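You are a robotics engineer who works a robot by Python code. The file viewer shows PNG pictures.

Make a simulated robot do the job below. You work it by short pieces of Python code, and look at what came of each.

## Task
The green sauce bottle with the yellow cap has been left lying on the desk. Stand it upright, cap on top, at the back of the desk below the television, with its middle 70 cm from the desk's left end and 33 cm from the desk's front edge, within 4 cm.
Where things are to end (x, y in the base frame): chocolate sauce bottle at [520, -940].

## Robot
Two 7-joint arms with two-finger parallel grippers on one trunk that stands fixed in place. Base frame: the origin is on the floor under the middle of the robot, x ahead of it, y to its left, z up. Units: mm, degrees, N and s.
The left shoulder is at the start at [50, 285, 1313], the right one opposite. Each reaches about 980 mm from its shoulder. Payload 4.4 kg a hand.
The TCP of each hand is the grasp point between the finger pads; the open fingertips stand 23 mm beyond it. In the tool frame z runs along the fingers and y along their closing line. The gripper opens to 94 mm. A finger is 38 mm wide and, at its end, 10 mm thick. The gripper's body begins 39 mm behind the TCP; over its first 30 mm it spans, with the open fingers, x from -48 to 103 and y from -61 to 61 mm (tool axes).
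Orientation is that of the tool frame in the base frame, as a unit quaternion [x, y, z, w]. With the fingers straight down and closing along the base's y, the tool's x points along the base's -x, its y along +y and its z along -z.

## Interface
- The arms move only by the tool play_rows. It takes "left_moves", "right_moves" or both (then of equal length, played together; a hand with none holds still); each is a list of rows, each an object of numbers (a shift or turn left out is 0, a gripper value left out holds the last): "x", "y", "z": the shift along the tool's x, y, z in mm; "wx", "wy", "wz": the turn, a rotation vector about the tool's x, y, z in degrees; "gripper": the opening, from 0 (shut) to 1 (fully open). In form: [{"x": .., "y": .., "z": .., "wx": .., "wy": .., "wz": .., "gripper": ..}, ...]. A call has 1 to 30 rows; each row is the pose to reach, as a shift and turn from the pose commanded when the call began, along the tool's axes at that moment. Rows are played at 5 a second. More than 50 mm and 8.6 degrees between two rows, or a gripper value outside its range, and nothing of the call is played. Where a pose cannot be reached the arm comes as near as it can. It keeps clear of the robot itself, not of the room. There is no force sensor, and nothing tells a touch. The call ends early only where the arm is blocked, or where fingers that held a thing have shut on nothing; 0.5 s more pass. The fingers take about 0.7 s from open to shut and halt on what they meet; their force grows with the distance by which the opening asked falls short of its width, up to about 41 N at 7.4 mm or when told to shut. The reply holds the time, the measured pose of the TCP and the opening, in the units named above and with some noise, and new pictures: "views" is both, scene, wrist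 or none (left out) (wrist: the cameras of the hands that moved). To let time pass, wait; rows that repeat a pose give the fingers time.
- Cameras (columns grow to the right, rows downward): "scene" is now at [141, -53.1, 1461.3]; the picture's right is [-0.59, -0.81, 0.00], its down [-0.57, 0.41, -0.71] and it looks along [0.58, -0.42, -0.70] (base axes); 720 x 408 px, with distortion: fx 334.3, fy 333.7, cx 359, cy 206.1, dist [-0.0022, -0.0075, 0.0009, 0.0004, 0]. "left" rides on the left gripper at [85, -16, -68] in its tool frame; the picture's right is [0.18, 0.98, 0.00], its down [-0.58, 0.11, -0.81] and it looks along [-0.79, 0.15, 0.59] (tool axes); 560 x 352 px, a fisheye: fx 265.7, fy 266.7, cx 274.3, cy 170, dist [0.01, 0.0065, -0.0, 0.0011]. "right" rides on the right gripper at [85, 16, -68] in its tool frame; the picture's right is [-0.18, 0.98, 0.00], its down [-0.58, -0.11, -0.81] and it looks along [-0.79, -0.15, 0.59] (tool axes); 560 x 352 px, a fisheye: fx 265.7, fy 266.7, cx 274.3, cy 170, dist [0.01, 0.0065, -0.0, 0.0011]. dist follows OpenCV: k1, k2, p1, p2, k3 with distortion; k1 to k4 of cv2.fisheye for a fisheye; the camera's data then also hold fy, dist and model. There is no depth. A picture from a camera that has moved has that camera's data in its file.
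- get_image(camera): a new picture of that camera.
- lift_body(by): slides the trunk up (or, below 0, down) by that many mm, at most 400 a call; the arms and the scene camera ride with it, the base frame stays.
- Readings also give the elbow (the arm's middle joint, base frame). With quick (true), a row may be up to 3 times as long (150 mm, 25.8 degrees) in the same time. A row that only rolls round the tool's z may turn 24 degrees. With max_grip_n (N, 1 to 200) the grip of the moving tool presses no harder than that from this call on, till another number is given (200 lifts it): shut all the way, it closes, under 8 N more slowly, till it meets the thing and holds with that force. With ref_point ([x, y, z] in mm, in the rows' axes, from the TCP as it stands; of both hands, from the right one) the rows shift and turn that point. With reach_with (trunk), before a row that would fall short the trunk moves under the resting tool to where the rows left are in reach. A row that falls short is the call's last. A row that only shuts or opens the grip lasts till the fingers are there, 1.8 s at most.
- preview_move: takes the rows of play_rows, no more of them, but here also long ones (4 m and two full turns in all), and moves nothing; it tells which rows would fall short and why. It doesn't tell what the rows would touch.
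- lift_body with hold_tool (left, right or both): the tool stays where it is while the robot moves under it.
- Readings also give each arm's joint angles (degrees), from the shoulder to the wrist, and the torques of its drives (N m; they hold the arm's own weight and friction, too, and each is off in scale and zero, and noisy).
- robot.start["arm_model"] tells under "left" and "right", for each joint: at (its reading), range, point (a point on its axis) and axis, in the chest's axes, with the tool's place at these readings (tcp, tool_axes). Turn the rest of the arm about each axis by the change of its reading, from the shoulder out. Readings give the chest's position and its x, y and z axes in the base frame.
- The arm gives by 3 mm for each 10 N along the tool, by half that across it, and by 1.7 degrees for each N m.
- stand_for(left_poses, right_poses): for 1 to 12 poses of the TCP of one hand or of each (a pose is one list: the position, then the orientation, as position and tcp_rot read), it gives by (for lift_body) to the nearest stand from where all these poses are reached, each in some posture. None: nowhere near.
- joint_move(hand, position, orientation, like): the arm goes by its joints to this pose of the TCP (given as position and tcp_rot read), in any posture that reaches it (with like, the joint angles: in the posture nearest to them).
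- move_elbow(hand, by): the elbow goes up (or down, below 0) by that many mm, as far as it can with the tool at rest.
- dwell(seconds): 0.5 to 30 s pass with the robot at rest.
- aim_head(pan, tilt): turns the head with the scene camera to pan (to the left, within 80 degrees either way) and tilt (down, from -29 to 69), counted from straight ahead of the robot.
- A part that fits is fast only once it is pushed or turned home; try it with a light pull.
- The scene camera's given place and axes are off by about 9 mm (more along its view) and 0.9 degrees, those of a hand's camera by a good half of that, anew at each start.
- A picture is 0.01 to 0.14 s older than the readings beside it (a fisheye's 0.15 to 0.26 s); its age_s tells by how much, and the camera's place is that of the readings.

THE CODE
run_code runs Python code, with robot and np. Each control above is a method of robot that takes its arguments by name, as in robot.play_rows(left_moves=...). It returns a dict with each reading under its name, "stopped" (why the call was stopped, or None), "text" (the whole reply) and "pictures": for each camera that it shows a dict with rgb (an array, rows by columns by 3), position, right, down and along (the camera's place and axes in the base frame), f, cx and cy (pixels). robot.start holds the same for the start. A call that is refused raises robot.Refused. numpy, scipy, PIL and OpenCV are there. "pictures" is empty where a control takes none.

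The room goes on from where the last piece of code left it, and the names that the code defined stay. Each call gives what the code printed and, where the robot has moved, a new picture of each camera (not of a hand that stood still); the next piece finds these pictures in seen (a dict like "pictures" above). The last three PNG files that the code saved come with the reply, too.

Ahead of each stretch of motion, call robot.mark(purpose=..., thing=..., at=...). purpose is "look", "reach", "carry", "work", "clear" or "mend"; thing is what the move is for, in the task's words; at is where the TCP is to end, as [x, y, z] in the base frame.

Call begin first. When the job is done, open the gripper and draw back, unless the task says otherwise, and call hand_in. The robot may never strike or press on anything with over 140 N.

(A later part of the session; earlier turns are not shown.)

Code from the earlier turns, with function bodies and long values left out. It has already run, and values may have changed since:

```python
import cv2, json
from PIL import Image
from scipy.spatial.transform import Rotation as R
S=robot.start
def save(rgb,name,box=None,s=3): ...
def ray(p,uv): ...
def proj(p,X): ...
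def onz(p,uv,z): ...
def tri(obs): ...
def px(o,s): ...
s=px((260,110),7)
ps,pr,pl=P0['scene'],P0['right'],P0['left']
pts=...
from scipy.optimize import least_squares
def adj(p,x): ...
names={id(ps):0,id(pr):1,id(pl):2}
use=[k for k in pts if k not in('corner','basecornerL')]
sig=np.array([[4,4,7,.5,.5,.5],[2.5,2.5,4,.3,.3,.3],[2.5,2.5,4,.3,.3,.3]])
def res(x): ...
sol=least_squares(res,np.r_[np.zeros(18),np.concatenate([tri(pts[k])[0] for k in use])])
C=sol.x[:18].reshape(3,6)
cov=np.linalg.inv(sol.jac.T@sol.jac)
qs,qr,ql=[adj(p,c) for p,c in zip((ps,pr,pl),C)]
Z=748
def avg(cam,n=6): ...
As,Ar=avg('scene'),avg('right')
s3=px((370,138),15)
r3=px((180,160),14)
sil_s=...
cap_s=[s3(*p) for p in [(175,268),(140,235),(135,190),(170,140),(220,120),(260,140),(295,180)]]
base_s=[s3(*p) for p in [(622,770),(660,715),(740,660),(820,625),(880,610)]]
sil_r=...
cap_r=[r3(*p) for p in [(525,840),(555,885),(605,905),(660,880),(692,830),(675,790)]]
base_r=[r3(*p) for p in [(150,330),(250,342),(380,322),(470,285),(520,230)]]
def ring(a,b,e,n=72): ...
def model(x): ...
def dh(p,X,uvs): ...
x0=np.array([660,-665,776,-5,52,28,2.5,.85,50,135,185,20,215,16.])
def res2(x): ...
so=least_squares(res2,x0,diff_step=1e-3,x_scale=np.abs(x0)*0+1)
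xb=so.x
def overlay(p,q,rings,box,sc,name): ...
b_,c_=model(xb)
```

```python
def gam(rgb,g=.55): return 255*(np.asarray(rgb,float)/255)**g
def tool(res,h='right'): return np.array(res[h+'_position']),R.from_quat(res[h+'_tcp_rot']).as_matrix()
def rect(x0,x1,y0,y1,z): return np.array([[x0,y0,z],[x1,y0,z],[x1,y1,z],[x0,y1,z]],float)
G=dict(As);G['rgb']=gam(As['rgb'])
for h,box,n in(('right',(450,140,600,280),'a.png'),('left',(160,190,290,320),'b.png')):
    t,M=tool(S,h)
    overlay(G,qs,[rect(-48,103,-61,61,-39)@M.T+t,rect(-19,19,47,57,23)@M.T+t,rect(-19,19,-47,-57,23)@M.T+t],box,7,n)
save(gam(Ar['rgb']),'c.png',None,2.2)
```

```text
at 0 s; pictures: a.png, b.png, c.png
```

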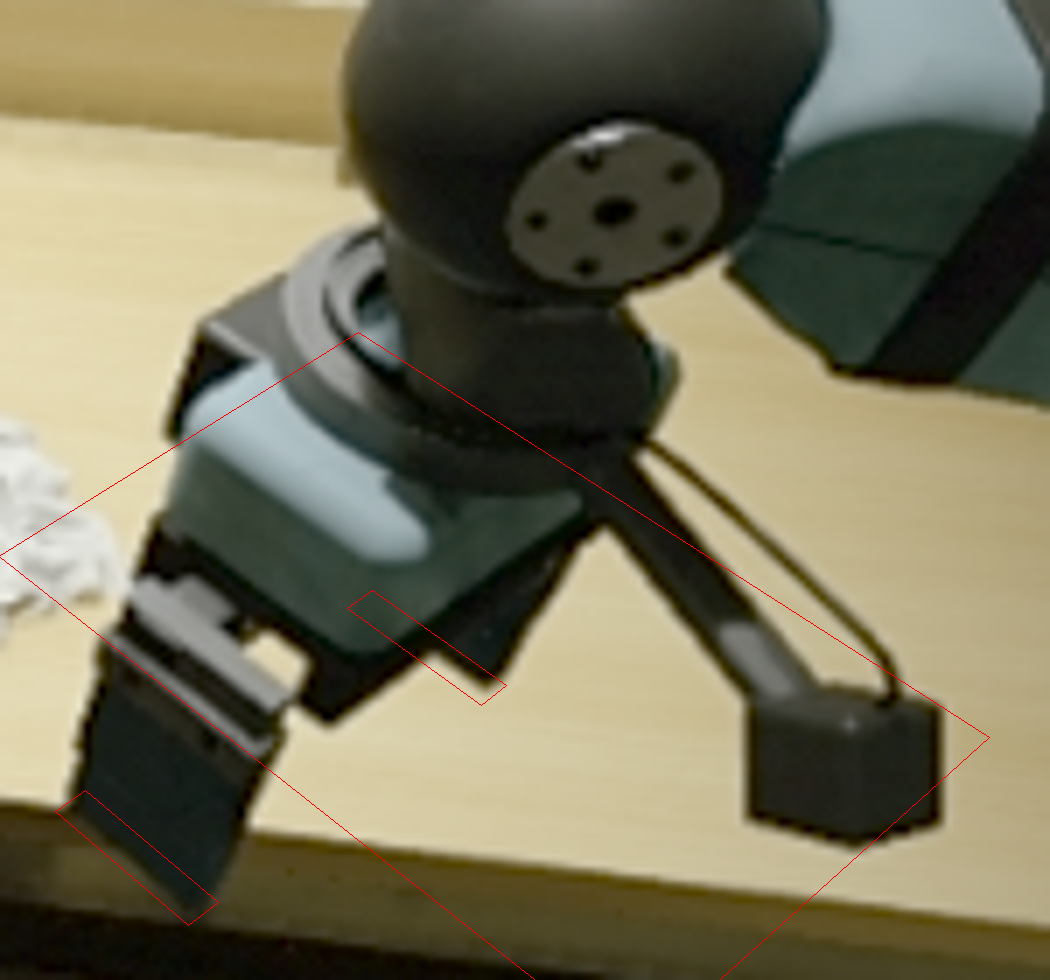

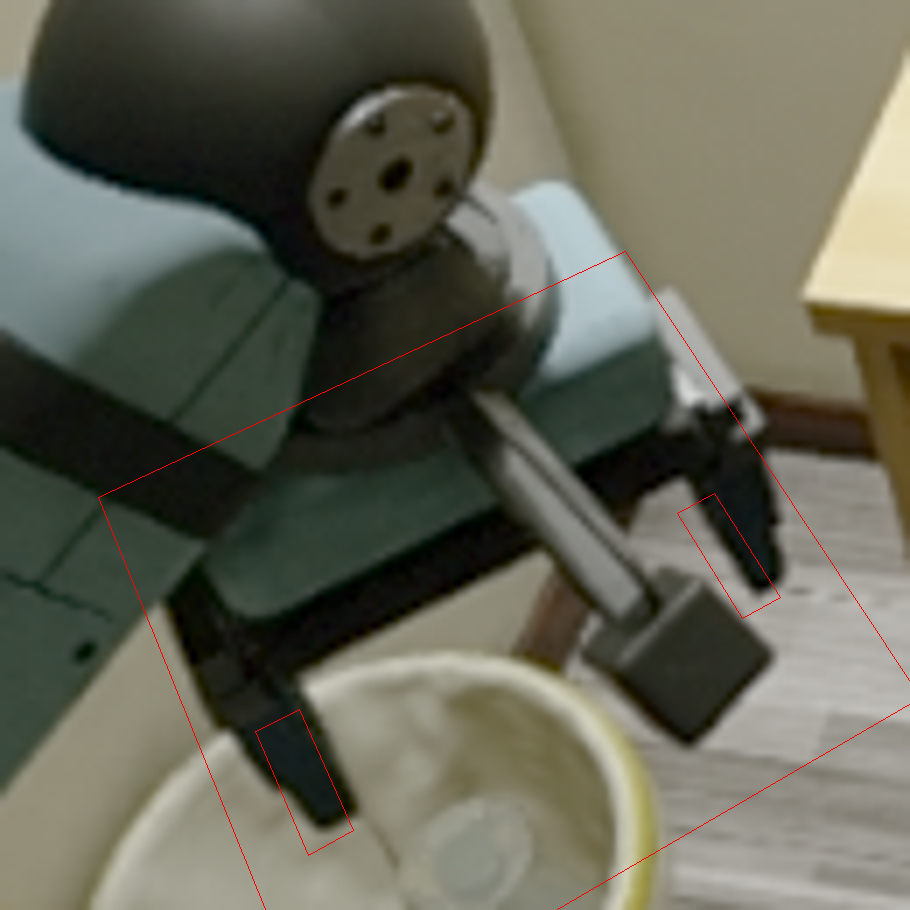

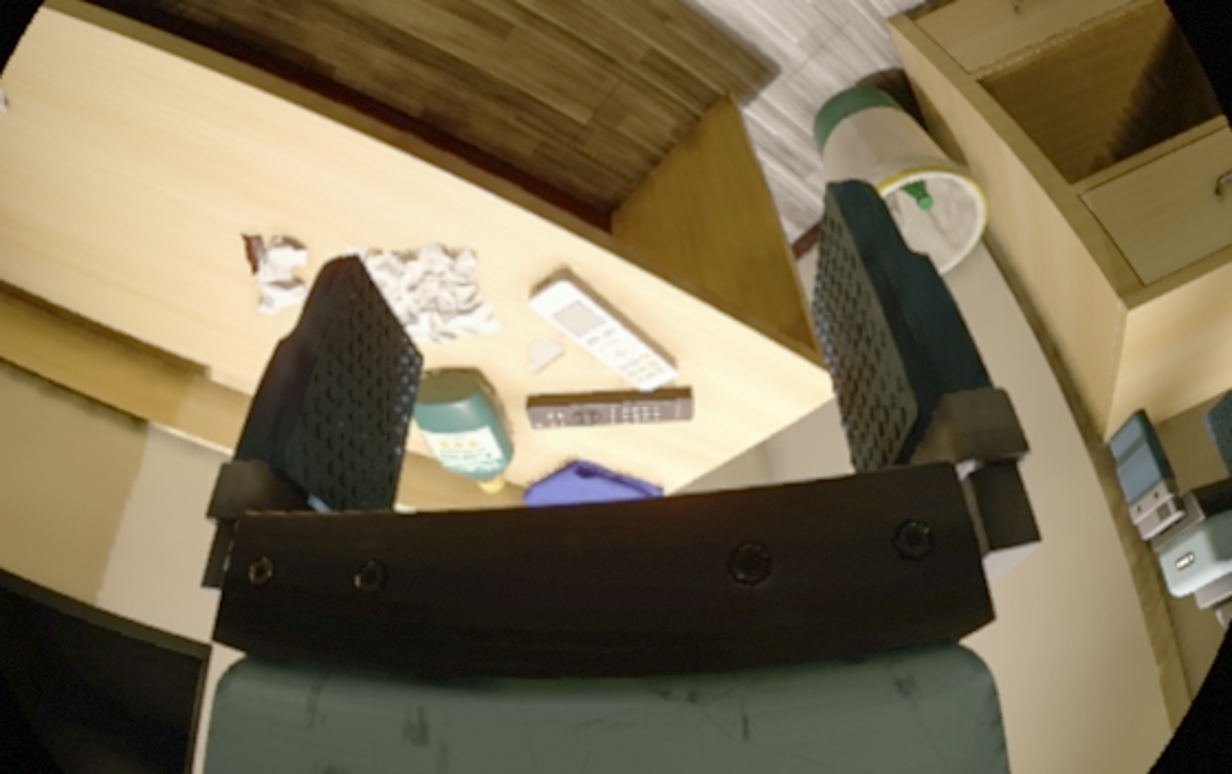

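```python
def ortho(p,q,z,name,x0=250,x1=1100,y0=-1150,y1=-300,extra=None):
    xs=np.arange(x1,x0,-1.);ys=np.arange(y1,y0,-1.)
    X,Y=np.meshgrid(xs,ys,indexing='ij');Pn=np.stack([X.ravel(),Y.ravel(),np.full(X.size,z)],1)
    u=proj(q,Pn).reshape(len(xs),len(ys),2).astype(np.float32)
    im=cv2.remap(np.asarray(p['rgb']).astype(np.uint8),u[...,0],u[...,1],cv2.INTER_CUBIC)
    for x in range(int(np.ceil(x0/100)*100),x1,100):
        cv2.line(im,(0,x1-x),(im.shape[1],x1-x),(255,255,255),1);cv2.putText(im,str(x),(2,x1-x-2),0,.45,(255,0,0),1)
    for y in range(int(np.ceil(y0/100)*100),y1,100):
        cv2.line(im,(y1-y,0),(y1-y,im.shape[0]),(255,255,255),1);cv2.putText(im,str(y),(y1-y+2,14),0,.45,(255,0,0),1)
    cv2.circle(im,(y1+940,x1-520),40,(255,0,0),1)
    if extra:
        for E in extra: cv2.polylines(im,[np.stack([y1-E[:,1],x1-E[:,0]],1).round().astype(np.int32)],True,(255,0,255),1)
    Image.fromarray(im).save(name)
ortho(As,qs,747,'a.png');ortho(Ar,qr,747,'b.png')
AM=S['arm_model']['right']
def fk(q,dz=0):
    M=np.eye(3);t=np.zeros(3);Ps=[]
    for i in range(7):
        p=np.array(AM['point'][i]);a=np.array(AM['axis'][i]);a=a/np.linalg.norm(a)
        Ps.append(M@p+t)
        Ri=R.from_rotvec(a*np.radians(q[i]-AM['at'][i])).as_matrix()
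        t=t+M@(p-Ri@p);M=M@Ri
    c=np.array([0.8,-.5,1312.7+dz])
    return M@np.array(AM['tcp'])+t+c, M@np.array(AM['tool_axes']).T, np.array(Ps)+c
for e in(2,10,20,30,40,50):
    q=list(AM['at']);q[3]=e;P_=fk(q)[2];print(e,np.linalg.norm(P_[5]-P_[1]))
D=R.from_quat([0,1,0,0])
def ori(yaw,lean=0,roll=0): # lean>0: fingers tip forward along heading; roll>0: fingers tip to the right of heading
    return R.from_euler('z',yaw,degrees=True)*R.from_euler('y',-lean,degrees=True)*R.from_euler('x',-roll,degrees=True)*D
for n,p,o in[('base',[670,-664,775],ori(-6,12)),('body110',[775,-676,778],ori(-6,12)),('body135',[800,-679,778],ori(-6,10)),('cap',[875,-688,780],ori(-6,15)),('cap2',[690,-750,780],ori(40,0,10)),('place',[520,-940,960],ori(-45,90))]:
    try: print(n,robot.stand_for(right_poses=[list(map(float,p))+o.as_quat().tolist()])['text'][:300])
    except Exception as e: print(n,e)
print('nightstand',tri([(qs,(170,326)),(ql,(356,108))]))
```

```text
2 820.559143158716
10 820.3532324445521
20 814.4808496841151
30 802.4135924269693
40 784.243475518352
50 760.1090700961325
base by: -300.0
body110 by: None
body135 by: None
cap by: None
cap2 by: -300.0
place by: -300.0
nightstand (array([634.5,  85. , 790.8]), [0.3, 0.3])
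at 0 s; pictures: scene, a.png, b.png
```

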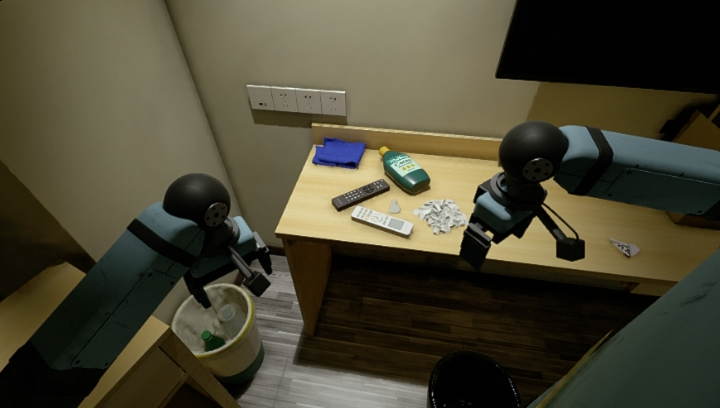

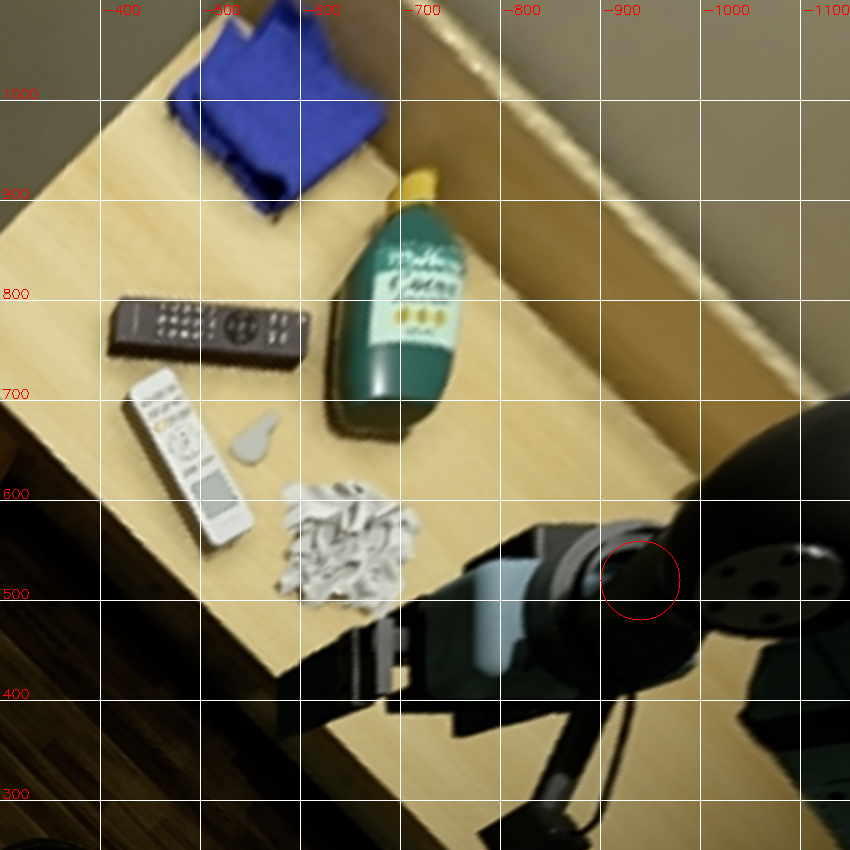

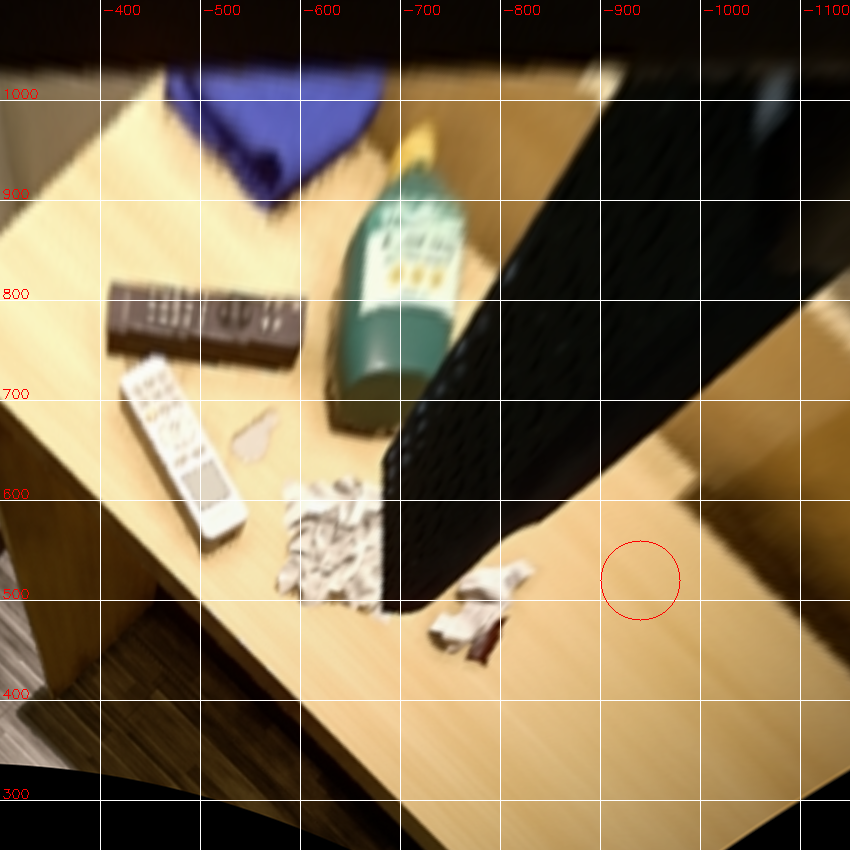

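```python
Al=avg('left',4)
save(gam(Al['rgb']),'a.png',(280,0,560,352),3)
save(gam(As['rgb']),'b.png',(0,200,300,408),4)
for z in(750,790):
    print(z,[onz(ql,uv,z).round() for uv in[(356,108),(330,0),(425,212),(558,85),(520,165),(535,130),(555,265)]],[onz(qs,uv,z).round() for uv in[(170,326),(66,262),(95,405)]])
def rows_to(poses,st=None,grip=None):
    t,M=st if st else CUR
    out=[]
    for i,(p,o) in enumerate(poses):
        d=M.T@(np.array(p,float)-t);w=(R.from_matrix(M).inv()*o).as_rotvec(degrees=True)
        r_=dict(zip(('x','y','z','wx','wy','wz'),map(float,np.r_[d,w])))
        if grip is not None: r_['gripper']=float(grip[i] if hasattr(grip,'__len__') else grip)
        out.append(r_)
    return out
CUR=tool(S)
print(robot.preview_move(right_moves=rows_to([([660,-664,860],ori(-6,12)),([670,-664,775],ori(-6,12)),([570,-855,775],ori(45,12))]))['text'])
```

```text
750 [array([665., 108., 750.]), array([505.,  10., 750.]), array([989., 507., 750.]), array([464., 524., 750.]), array([709., 682., 750.]), array([588., 587., 750.]), array([3221., 6761.,  750.])] [array([665.,  93., 750.]), array([1008.,  270.,  750.]), array([585., 252., 750.])]
790 [array([635.,  85., 790.]), array([495.,  -0., 790.]), array([919., 436., 790.]), array([459., 450., 790.]), array([674., 589., 790.]), array([567., 506., 790.]), array([2877., 5922.,  790.])] [array([635.,  85., 790.]), array([959., 252., 790.]), array([560., 235., 790.])]
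right hand would fall short: row 3 (row 3: joint 4 at its end (1 is at the shoulder); short by 97.0 mm and 23.0 degrees; the last pose is in reach with the trunk moved by -150.0 mm; with reach_with the robot looks for a place from which the rows are in reach)
at 0 s; pictures: scene, a.png, b.png
```

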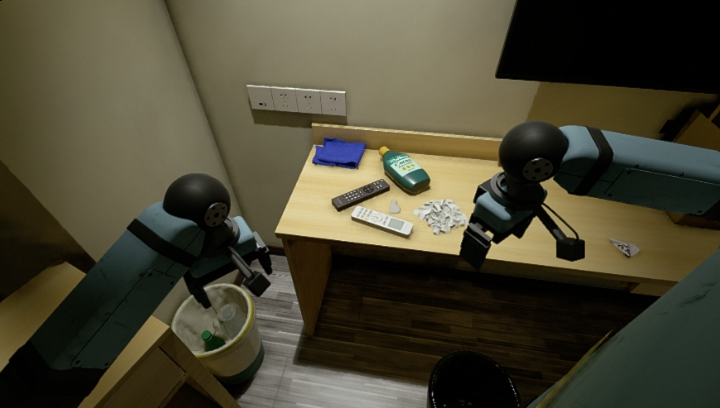

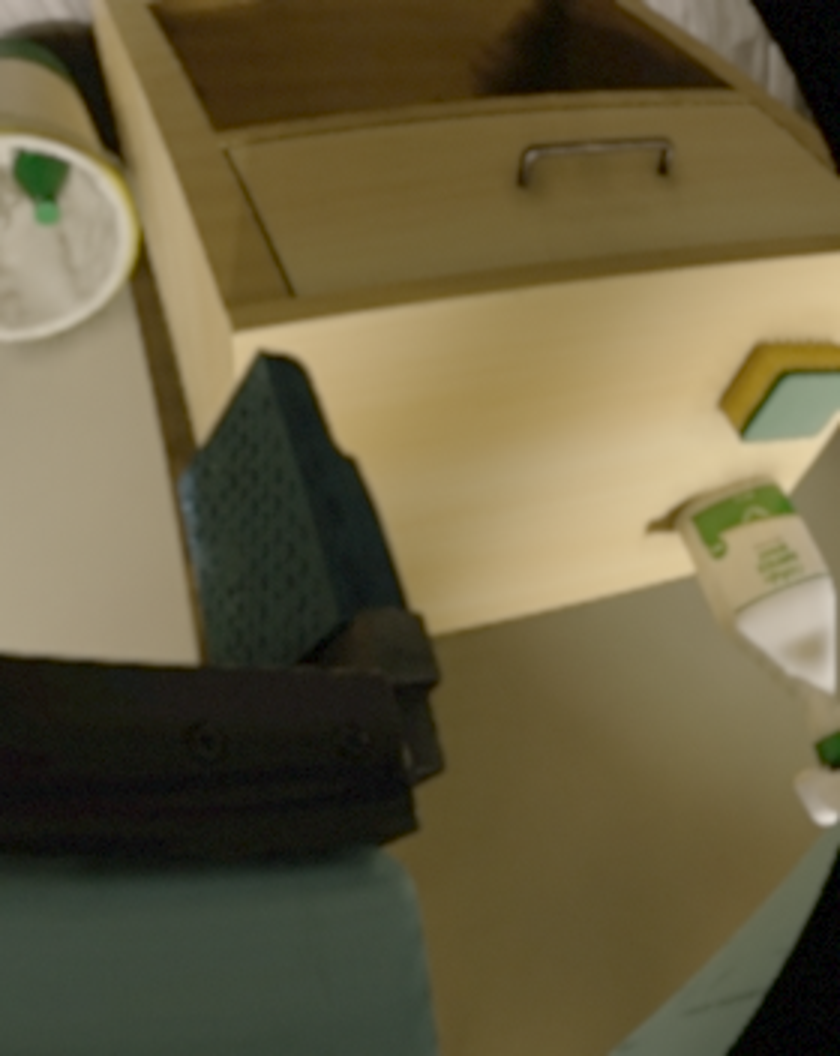

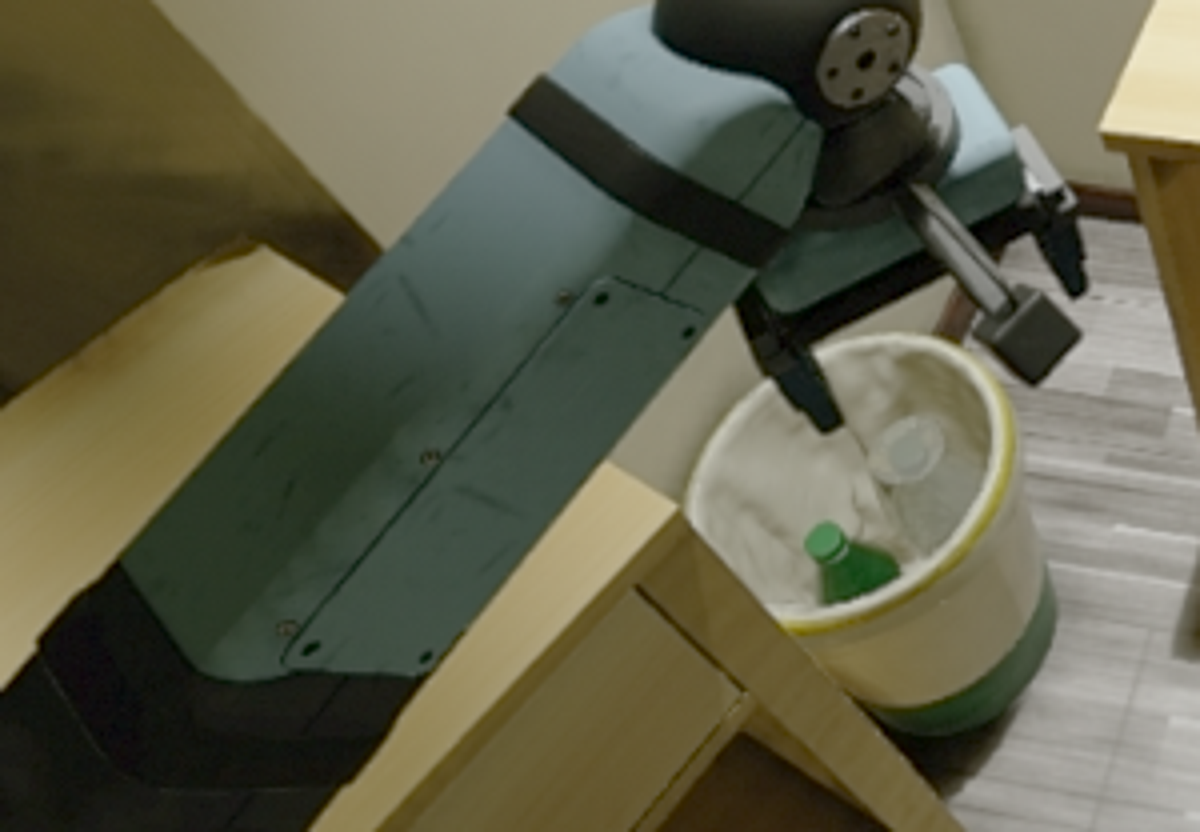

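```python
from scipy.spatial.transform import Slerp
from scipy.interpolate import PchipInterpolator
CMD=[np.array(S['right_position']),R.from_quat(S['right_tcp_rot'])]
def ease(n,a=.25):
    t=(np.arange(n)+.5)/n; v=np.minimum(1,np.minimum(t,1-t)/a+.05); return np.cumsum(v)/v.sum()
def path(wps,n,a=.25):
    Pp=np.array([CMD[0]]+[w[0] for w in wps],float);Rr=R.concatenate([CMD[1]]+[w[1] for w in wps])
    d=[max(np.linalg.norm(Pp[i+1]-Pp[i])/50,np.degrees((Rr[i].inv()*Rr[i+1]).magnitude())/8.6,1e-3) for i in range(len(wps))]
    u=np.r_[0,np.cumsum(d)];u/=u[-1];e=np.clip(ease(n,a),0,1)
    return list(zip(PchipInterpolator(u,Pp)(e),Slerp(u,Rr)(e)))
def show(r_): print({k:r_[k] for k in('stopped','clock','right_position','right_tcp_rot','right_finger_gap','right_joint angles','right_joint torques','right_elbow','chest position')})
def play(poses,grip=None,dry=False,**kw):
    global LAST
    rows=rows_to(poses,(CMD[0],CMD[1].as_matrix()),grip)
    pv=robot.preview_move(right_moves=rows)['text']
    if dry or 'would fall short' in pv: print('PREVIEW',pv);return None
    LAST=robot.play_rows(right_moves=rows,**kw);show(LAST)
    CMD[0],CMD[1]=np.array(poses[-1][0],float),poses[-1][1]
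    if LAST['stopped']: print(LAST['text'])
    return LAST
robot.mark(purpose='reach',thing='green sauce bottle',at=[668,-664,777])
play(path([([590,-655,1075],ori(-6))],12))
H1=avg('right',5);S1=avg('scene',3)
save(H1['rgb'],'a.png',None,2.4)
```

```text
{'stopped': None, 'clock': 3.0, 'right_position': [590.9, -653.9, 1073.6], 'right_tcp_rot': [0.053, 0.999, 0.003, -0.002], 'right_finger_gap': 94.0, 'right_joint angles': [-55.9, 118.6, 25.8, 78.4, 115.1, -62.3, 7.7], 'right_joint torques': [21.71, 9.88, 13.49, -1.98, -0.1, 0.06, 0.18], 'right_elbow': [234.5, -649.5, 1415.8], 'chest position': [1.0, -0.5, 1312.6]}
at 3 s; pictures: scene, right, a.png
```

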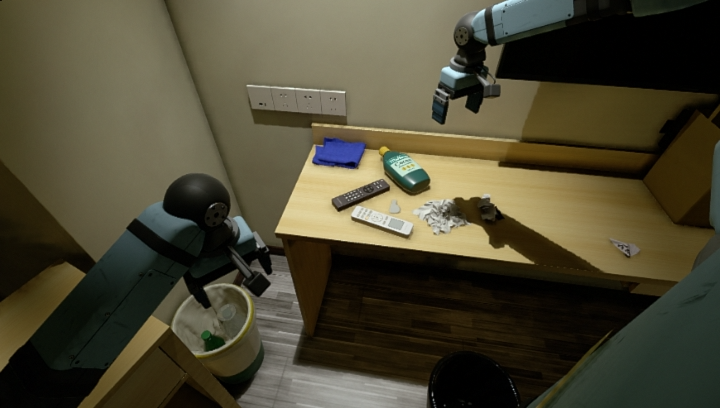

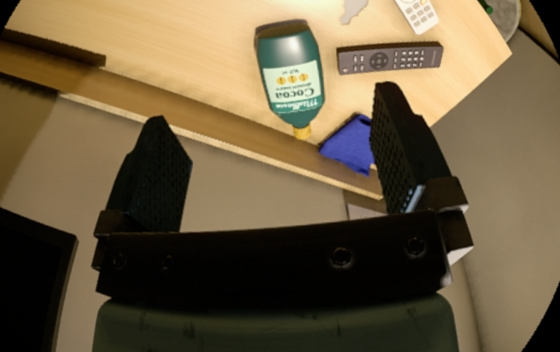

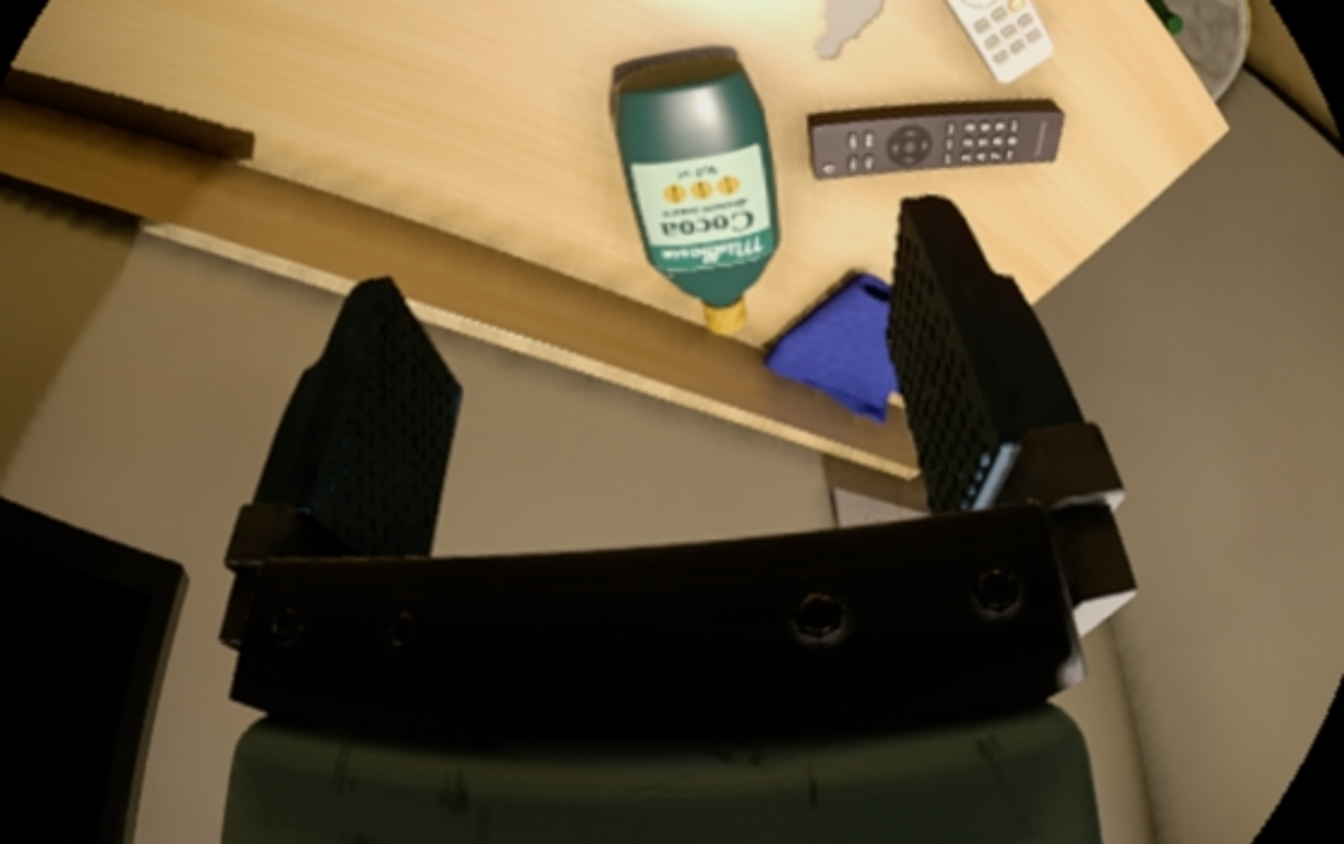

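```python
LAST=robot.lift_body(by=-220);show(LAST);print(LAST['left_position'],LAST['left_elbow'])
CMD[0]=CMD[0]+[0,0,-220]
H2=avg('right',5);S2=avg('scene',5)
save(H1['rgb'],'a.png',(240,0,460,180),6)
save(H2['rgb'],'b.png',None,2.4)
save(S2['rgb'],'c.png',(240,40,540,200),4.5)
```

```text
{'stopped': None, 'clock': 6.2, 'right_position': [590.1, -656.2, 855.2], 'right_tcp_rot': [0.053, 0.999, 0.003, -0.001], 'right_finger_gap': 94.0, 'right_joint angles': [-55.8, 118.4, 25.9, 78.6, 114.8, -62.3, 7.9], 'right_joint torques': [20.57, 10.51, 13.56, -2.52, 0.04, 0.06, 0.13], 'right_elbow': [230.8, -653.2, 1193.6], 'chest position': [-1.3, -1.0, 1093.6]}
[507.3, -58.5, 784.8] [367.8, 293.9, 821.1]
at 6 s; pictures: scene, right, left, a.png, b.png, c.png
```

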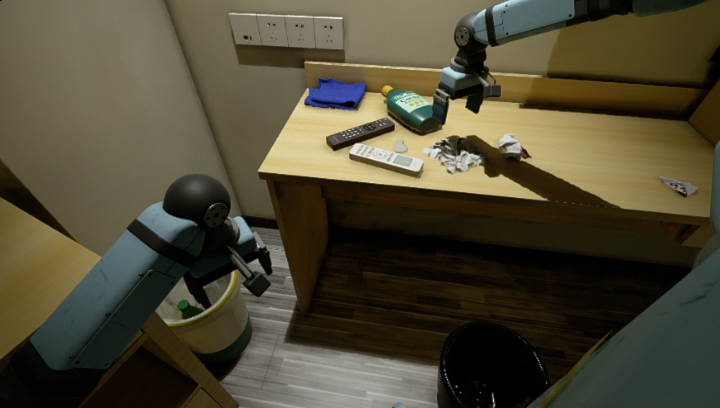

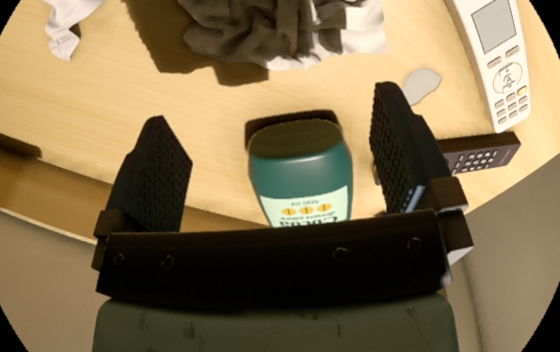

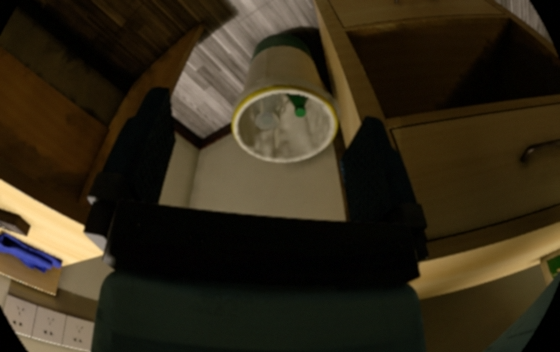

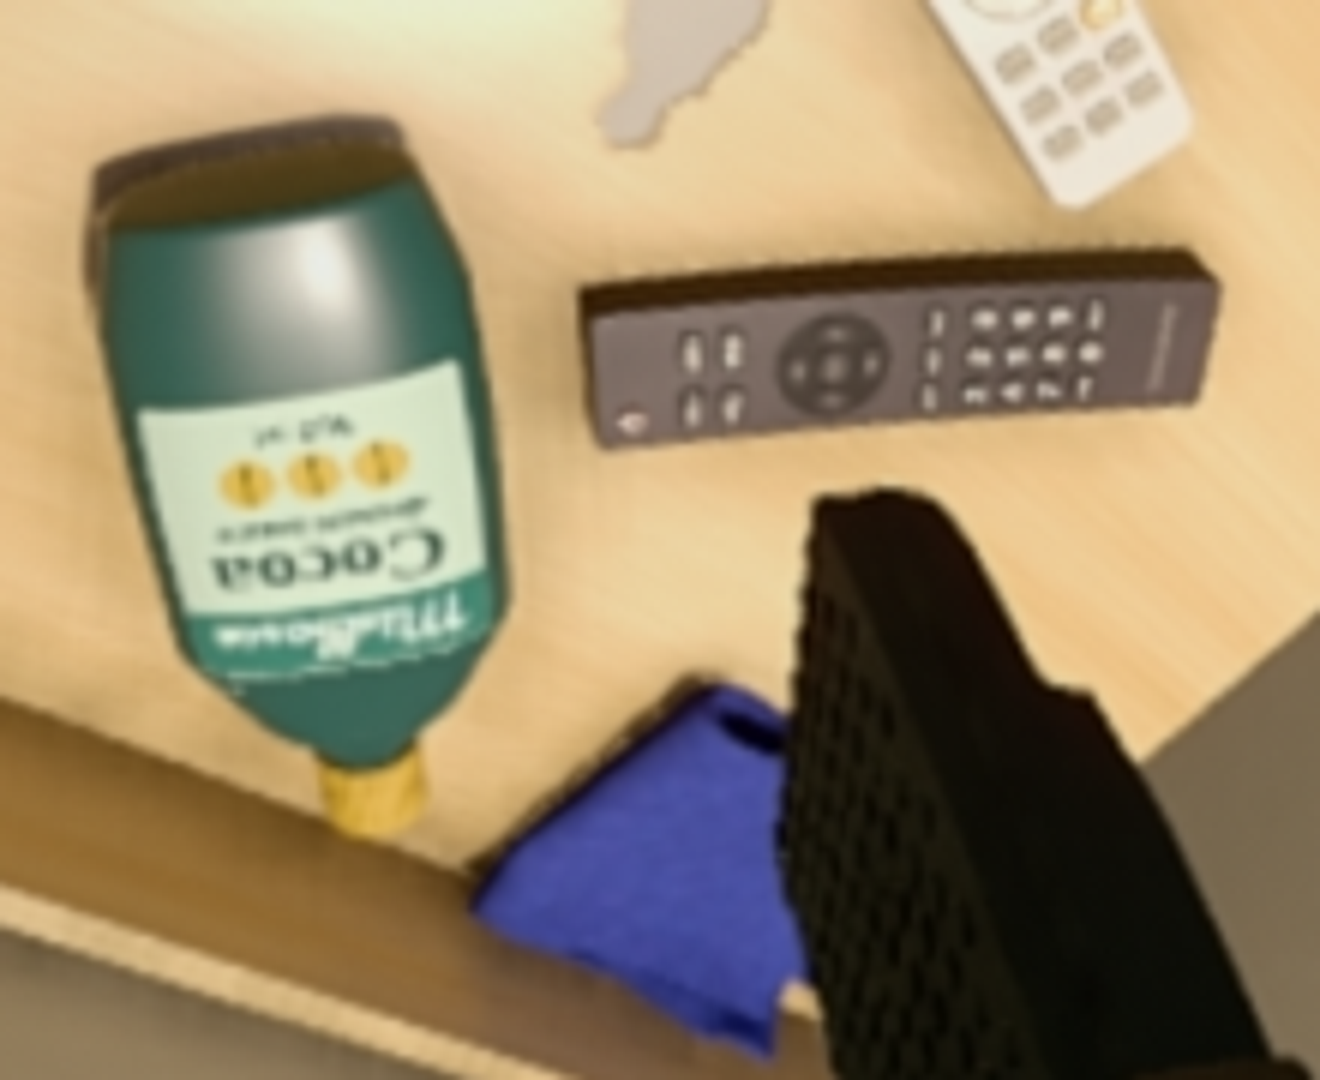

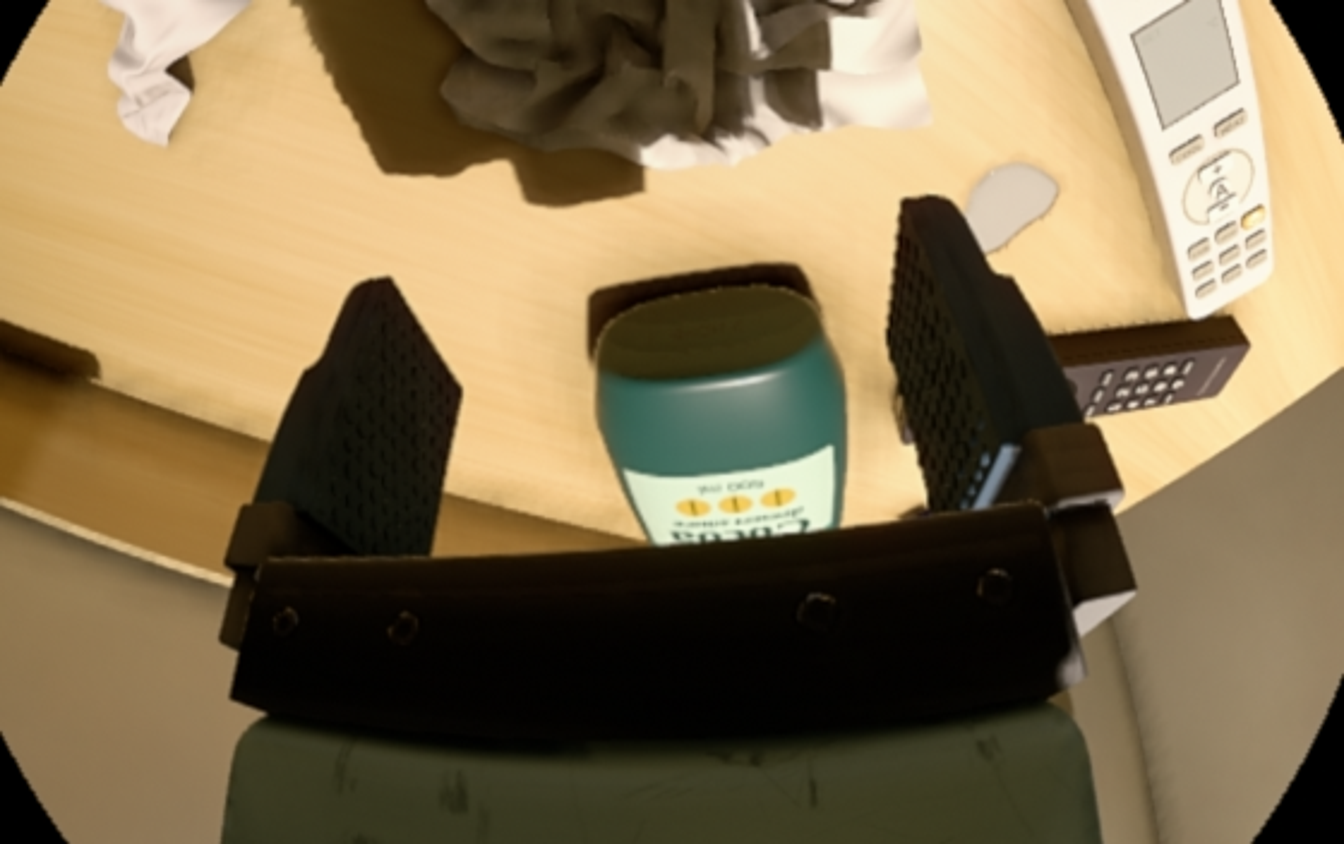

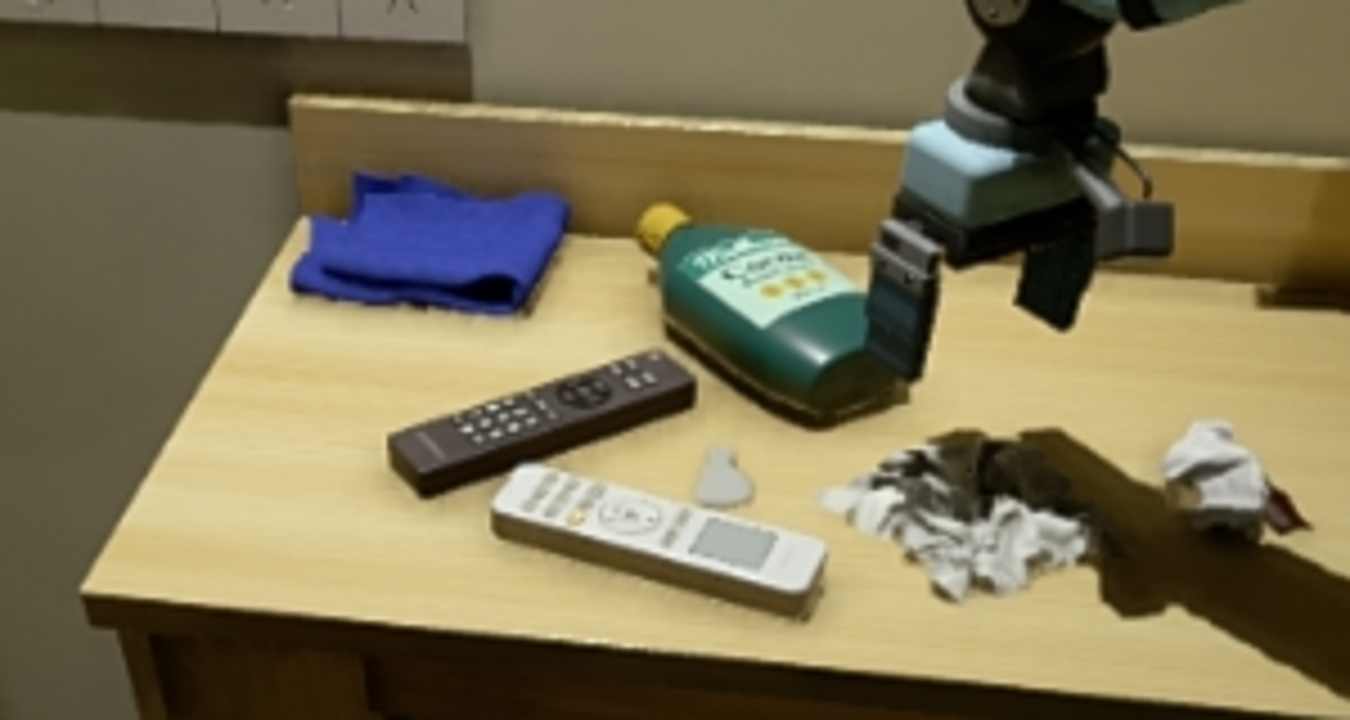

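```python
h1=px((240,0),6);h2=px((0,0),2.4);t2=px((240,40),4.5)
pts['orange']+=[(H1,h1(1100,8)),(H2,h2(1253,217)),(S2,t2(577,516))]
pts['dpad']+=[(H2,h2(1218,187)),(S2,t2(630,514))]
pts['bdpad']+=[(H1,h1(833,366)),(S2,t2(583,393))]
pts['staintip']+=[(H1,h1(622,146)),(S2,t2(722,449))]
pts['cap']+=[(H1,h1(373,783)),(S2,t2(663,226))]
pts['splash']+=[(S2,t2(290,100))]
pts['screen']+=[(H2,h2(1187,62)),(S2,t2(732,543))]
pts['dot1']+=[(H1,h1(381,464)),(H2,h2(777,497)),(S2,t2(772,290))]
pts['dot2']+=[(H1,h1(315,476)),(H2,h2(735,504)),(S2,t2(793,282))]
pts['dot3']+=[(H1,h1(247,484)),(H2,h2(693,507)),(S2,t2(815,276))]
pts['labelc']+=[(H1,h1(456,360)),(H2,h2(833,445)),(S2,t2(762,328))]
pts['labeld']=[(H1,h1(139,409)),(H2,h2(623,469))]
pts['rem_b']+=[(H1,h1(1190,249)),(H2,h2(1232,315)),(S2,t2(422,498))]
pts['corner']=[(ps,s(104,856)),(H1,h2(1228,128)),(S2,t2(82,592))]
pts['key5']=[(H1,h1(1081,78)),(H2,h2(1229,252))]
pts['shadow']=[(H1,h2(253,132)),(H2,h2(95,353)),(S2,t2(1256,306))]
pts['tv']=[(ps,(495.5,77)),(pr,(95.5,292.5)),(H1,h2(181,564))]
names.update({id(H1):1,id(H2):1,id(S2):0,id(S1):0})
use=[k for k in pts if k not in('basecornerL',)]
tR,MR=tool(LAST);tR0,MR0=tool(S);tL0,ML0=tool(S,'left')
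g=px((450,140),7)
known=[(H2,h2(902,200),tR+MR@[19,47,23]),(H2,h2(390,278),tR+MR@[19,-47,23]),(H2,h2(462,388),tR+MR@[-19,-47,23]),(H2,h2(887,335),tR+MR@[-19,47,23]),
 (S2,t2(1063,331),tR+MR@[19,-47,23]),(S2,t2(1016,301),tR+MR@[-19,-47,23]),(ps,g(487,688),tR0+MR0@[19,-47,23]),(ps,g(70,806),tR0+MR0@[-19,53,23])]
def res(x):
    c=x[:18].reshape(3,6);X=x[18:].reshape(-1,3);o=[(c/sig).ravel()]
    Q={i:adj(p,c[names[i]]) for i,p in((id(p),p) for p in(ps,pr,pl,H1,H2,S2))}
    for k,Xi in zip(use,X):
        for p,uv in pts[k]: o.append((proj(Q[id(p)],Xi)[0]-uv)/.5)
    for p,uv,Xi in known: o.append((proj(Q[id(p)],Xi)[0]-uv)/(2 if p is H2 else 1))
    return np.concatenate(o)
sol=least_squares(res,np.r_[np.zeros(18),np.concatenate([tri(pts[k])[0] for k in use])],loss='soft_l1')
C=sol.x[:18].reshape(3,6);print(C,sol.cost);print(sol.fun[-16:])
for i,k in enumerate(use):
    Xi=sol.x[18+3*i:21+3*i];print(k,Xi.round(1),[round(float(np.linalg.norm(proj(adj(p,C[names[id(p)]]),Xi)[0]-uv)),1) for p,uv in pts[k]])
qs,qr,q1,q2,qs2=adj(ps,C[0]),adj(pr,C[1]),adj(H1,C[1]),adj(H2,C[1]),adj(S2,C[0])
save(H2['rgb'],'a.png',(235,100,365,235),8)
save(H1['rgb'],'b.png',(240,10,340,150),8)
```

```text
[[-4.204  4.067 -3.29  -0.324 -0.179  0.131]
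 [-1.505  0.117  3.136  0.456  0.618 -0.033]
 [ 2.92  -1.577 -6.649 -0.084  0.334  0.119]] 50.94297409387538
[ 0.063 -1.269  0.812 -1.819  1.34   0.497 -0.346  1.231  0.551 -0.111
  0.071 -0.133  0.062  0.406  0.803 -2.767]
orange [ 654.9 -441.5  768.9] [0.1, 0.6, 0.6, 1.5, 1.1, 0.1]
dpad [ 639.5 -464.7  768.3] [0.2, 0.8, 0.3, 0.7, 0.4]
bdpad [ 753.4 -520.2  766. ] [0.2, 0.3, 0.7, 0.7, 0.1]
stain [ 655.4 -544.9  745.5] [0.4, 0.1, 0.2]
staintip [ 686.2 -567.7  744.8] [0.4, 0.4, 0.0, 1.4, 1.2]
cap [ 868.9 -674.7  780.3] [0.2, 0.5, 0.2, 1.1, 0.3]
corner [ 780.6 -211.4  745.8] [0.2, 0.5, 0.4]
splash [1094.  -522.7  827.9] [0.1, 0.4, 0.3]
screen [ 589.6 -493.4  767.5] [0.1, 0.4, 0.0, 0.3]
dot2 [ 735.4 -664.7  799.5] [0.3, 0.8, 0.3, 0.2, 0.1]
dot1 [ 736.3 -647.5  799. ] [0.1, 0.7, 0.5, 0.3, 0.4]
dot3 [ 734.1 -681.8  798.6] [0.3, 0.9, 0.3, 0.2, 0.1]
labelc [ 715.9 -622.3  791.8] [0.4, 0.9, 0.9, 0.4, 0.3]
rem_b [ 739.8 -398.9  748.7] [0.3, 0.2, 0.4, 1.3, 0.8, 0.5]
labeld [ 709.  -703.3  791.3] [0.1, 0.1]
key5 [ 671.  -447.8  769.9] [2.6, 0.5]
shadow [ 600.9 -967.5  745.4] [0.3, 0.4, 1.0]
tv [ 655.6 -882.9 1062.7] [0.7, 0.4, 0.4]
at 6 s; pictures: a.png, b.png
```

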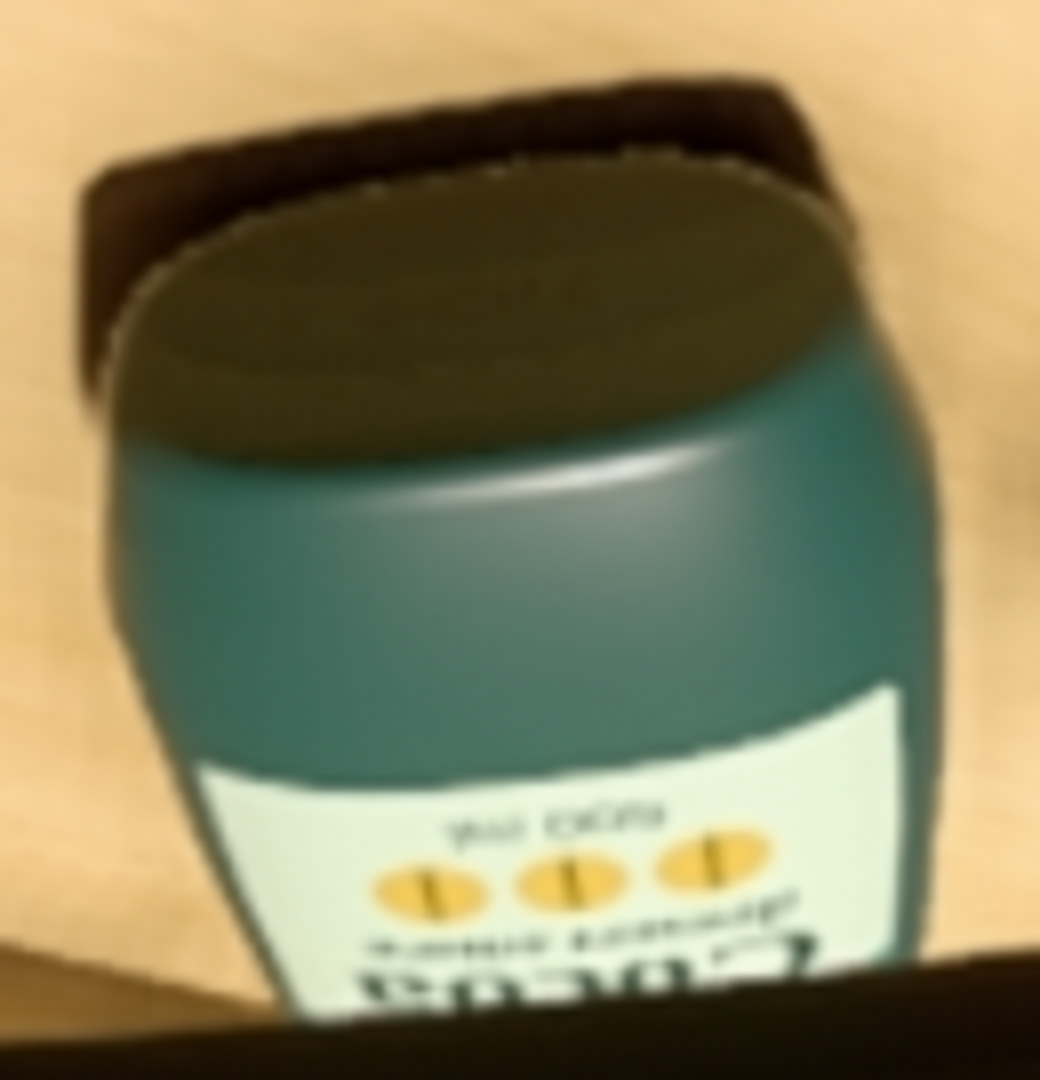

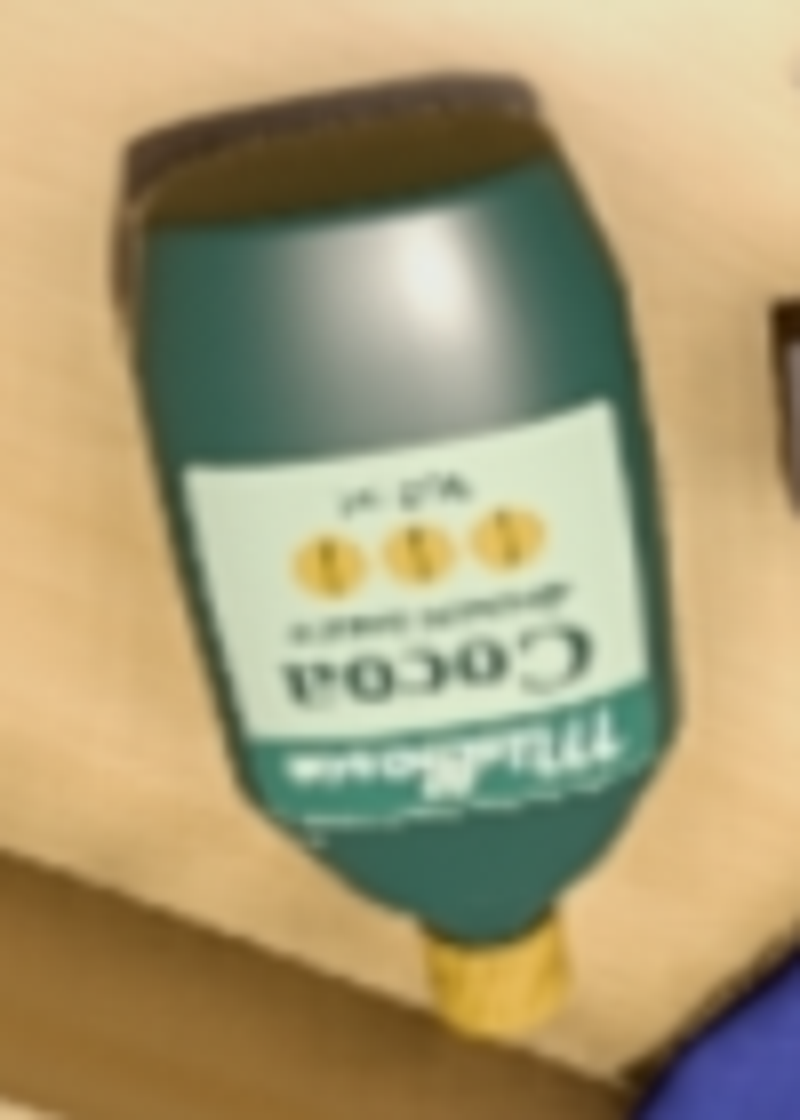

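```python
a2=px((235,100),8);a1=px((240,10),8)
sil2=[a2(*p) for p in[(110,450),(108,530),(112,600),(150,720),(200,840),(270,1000),(868,300),(905,380),(935,460),(943,600),(940,750),(925,930)]]
base2=[a2(*p) for p in[(118,360),(160,275),(250,222),(380,187),(520,163),(650,152),(750,163),(825,210),(850,280),(790,365),(680,425),(520,460),(350,475),(200,462)]]
sil1=[a1(*p) for p in[(138,260),(132,350),(160,480),(200,640),(236,780),(575,180),(622,285),(650,440),(670,600),(682,720)]]
base1=[a1(*p) for p in[(190,170),(300,130),(420,105),(500,103),(550,135),(470,188),(350,213),(220,227)]]
sh1=[a1(*p) for p in[(290,840),(360,897),(415,920),(640,805),(605,860),(558,900)]]
cap1=[a1(*p) for p in[(425,945),(432,1000),(460,1030),(500,1036),(545,1020),(571,985),(563,925)]]
def model(x):
    bx,by,bz,yaw,a,b,e,k0,t1,t2,t3,rn,L,rc,kb,a2_,ts,as_,bs=x
    Rm=R.from_euler('z',yaw,degrees=True).as_matrix(); o=np.array([bx,by,bz])
    def rg(t,a,b,e):
        y,z=ring(a,b,e); return np.stack([np.full_like(y,t),y,z],1)@Rm.T+o
    return [rg(0,a*k0,b*kb,e),rg(t1,a,b,e),rg(t2,a2_,b,e),rg(ts,as_,bs,2.3),rg(t3,rn,rn,2)],[rg(t3,rc,rc,2),rg(L,rc,rc,2)]
x0=np.array([662,-660,773,-5,48,27,2.7,.82,35,145,195,16,220,16.,.82,48,178,30,21])
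def res2(d):
    x=x0+d-100;body,cap=model(x)
    o=[v*.5 for v in dh(qs,body,sil_s)+dh(qs,cap,cap_s)+dh(qr,cap,cap_r)]+dh(q2,body,sil2)+dh(q2,body[:1],base2)+dh(q1,body,sil1+sh1)+dh(q1,body[:1],base1)+dh(q1,cap,cap1)+dh(q1,cap[:1],[a1(485,950),a1(445,942),a1(535,933)])
    return np.r_[np.array(o)/.4,(x-x0)/np.array([50,50,50,20,20,20,.5,.2,20,30,30,3,30,8,.2,10,5,8,4]),(x[2]-x[5]-745.5)/1.5,(x[2]+x[5]-799.5)/1]
so=least_squares(res2,np.full(len(x0),100.),diff_step=2e-4);xb=x0+so.x-100
print(dict(zip('bx,by,bz,yaw,a,b,e,k0,t1,t2,t3,rn,L,rc,kb,a2,ts,as,bs'.split(','),xb.round(2).tolist())),so.cost)
b_,c_=model(xb)
overlay(H2,q2,b_+c_,(235,100,365,235),7,'a.png');overlay(H1,q1,b_+c_,(240,10,340,150),7,'b.png')
ortho(S1,qs,745.5,'c.png',x0=200,x1=1000,y0=-1250,y1=-400)
```

```text
{'bx': 665.82, 'by': -659.01, 'bz': 769.98, 'yaw': -4.89, 'a': 49.07, 'b': 28.77, 'e': 2.52, 'k0': 0.78, 't1': 36.16, 't2': 132.29, 't3': 189.4, 'rn': 13.62, 'L': 219.11, 'rc': 17.25, 'kb': 0.72, 'a2': 52.05, 'ts': 172.5, 'as': 31.4, 'bs': 23.54} 78.34736080405989
at 6 s; pictures: a.png, b.png, c.png
```

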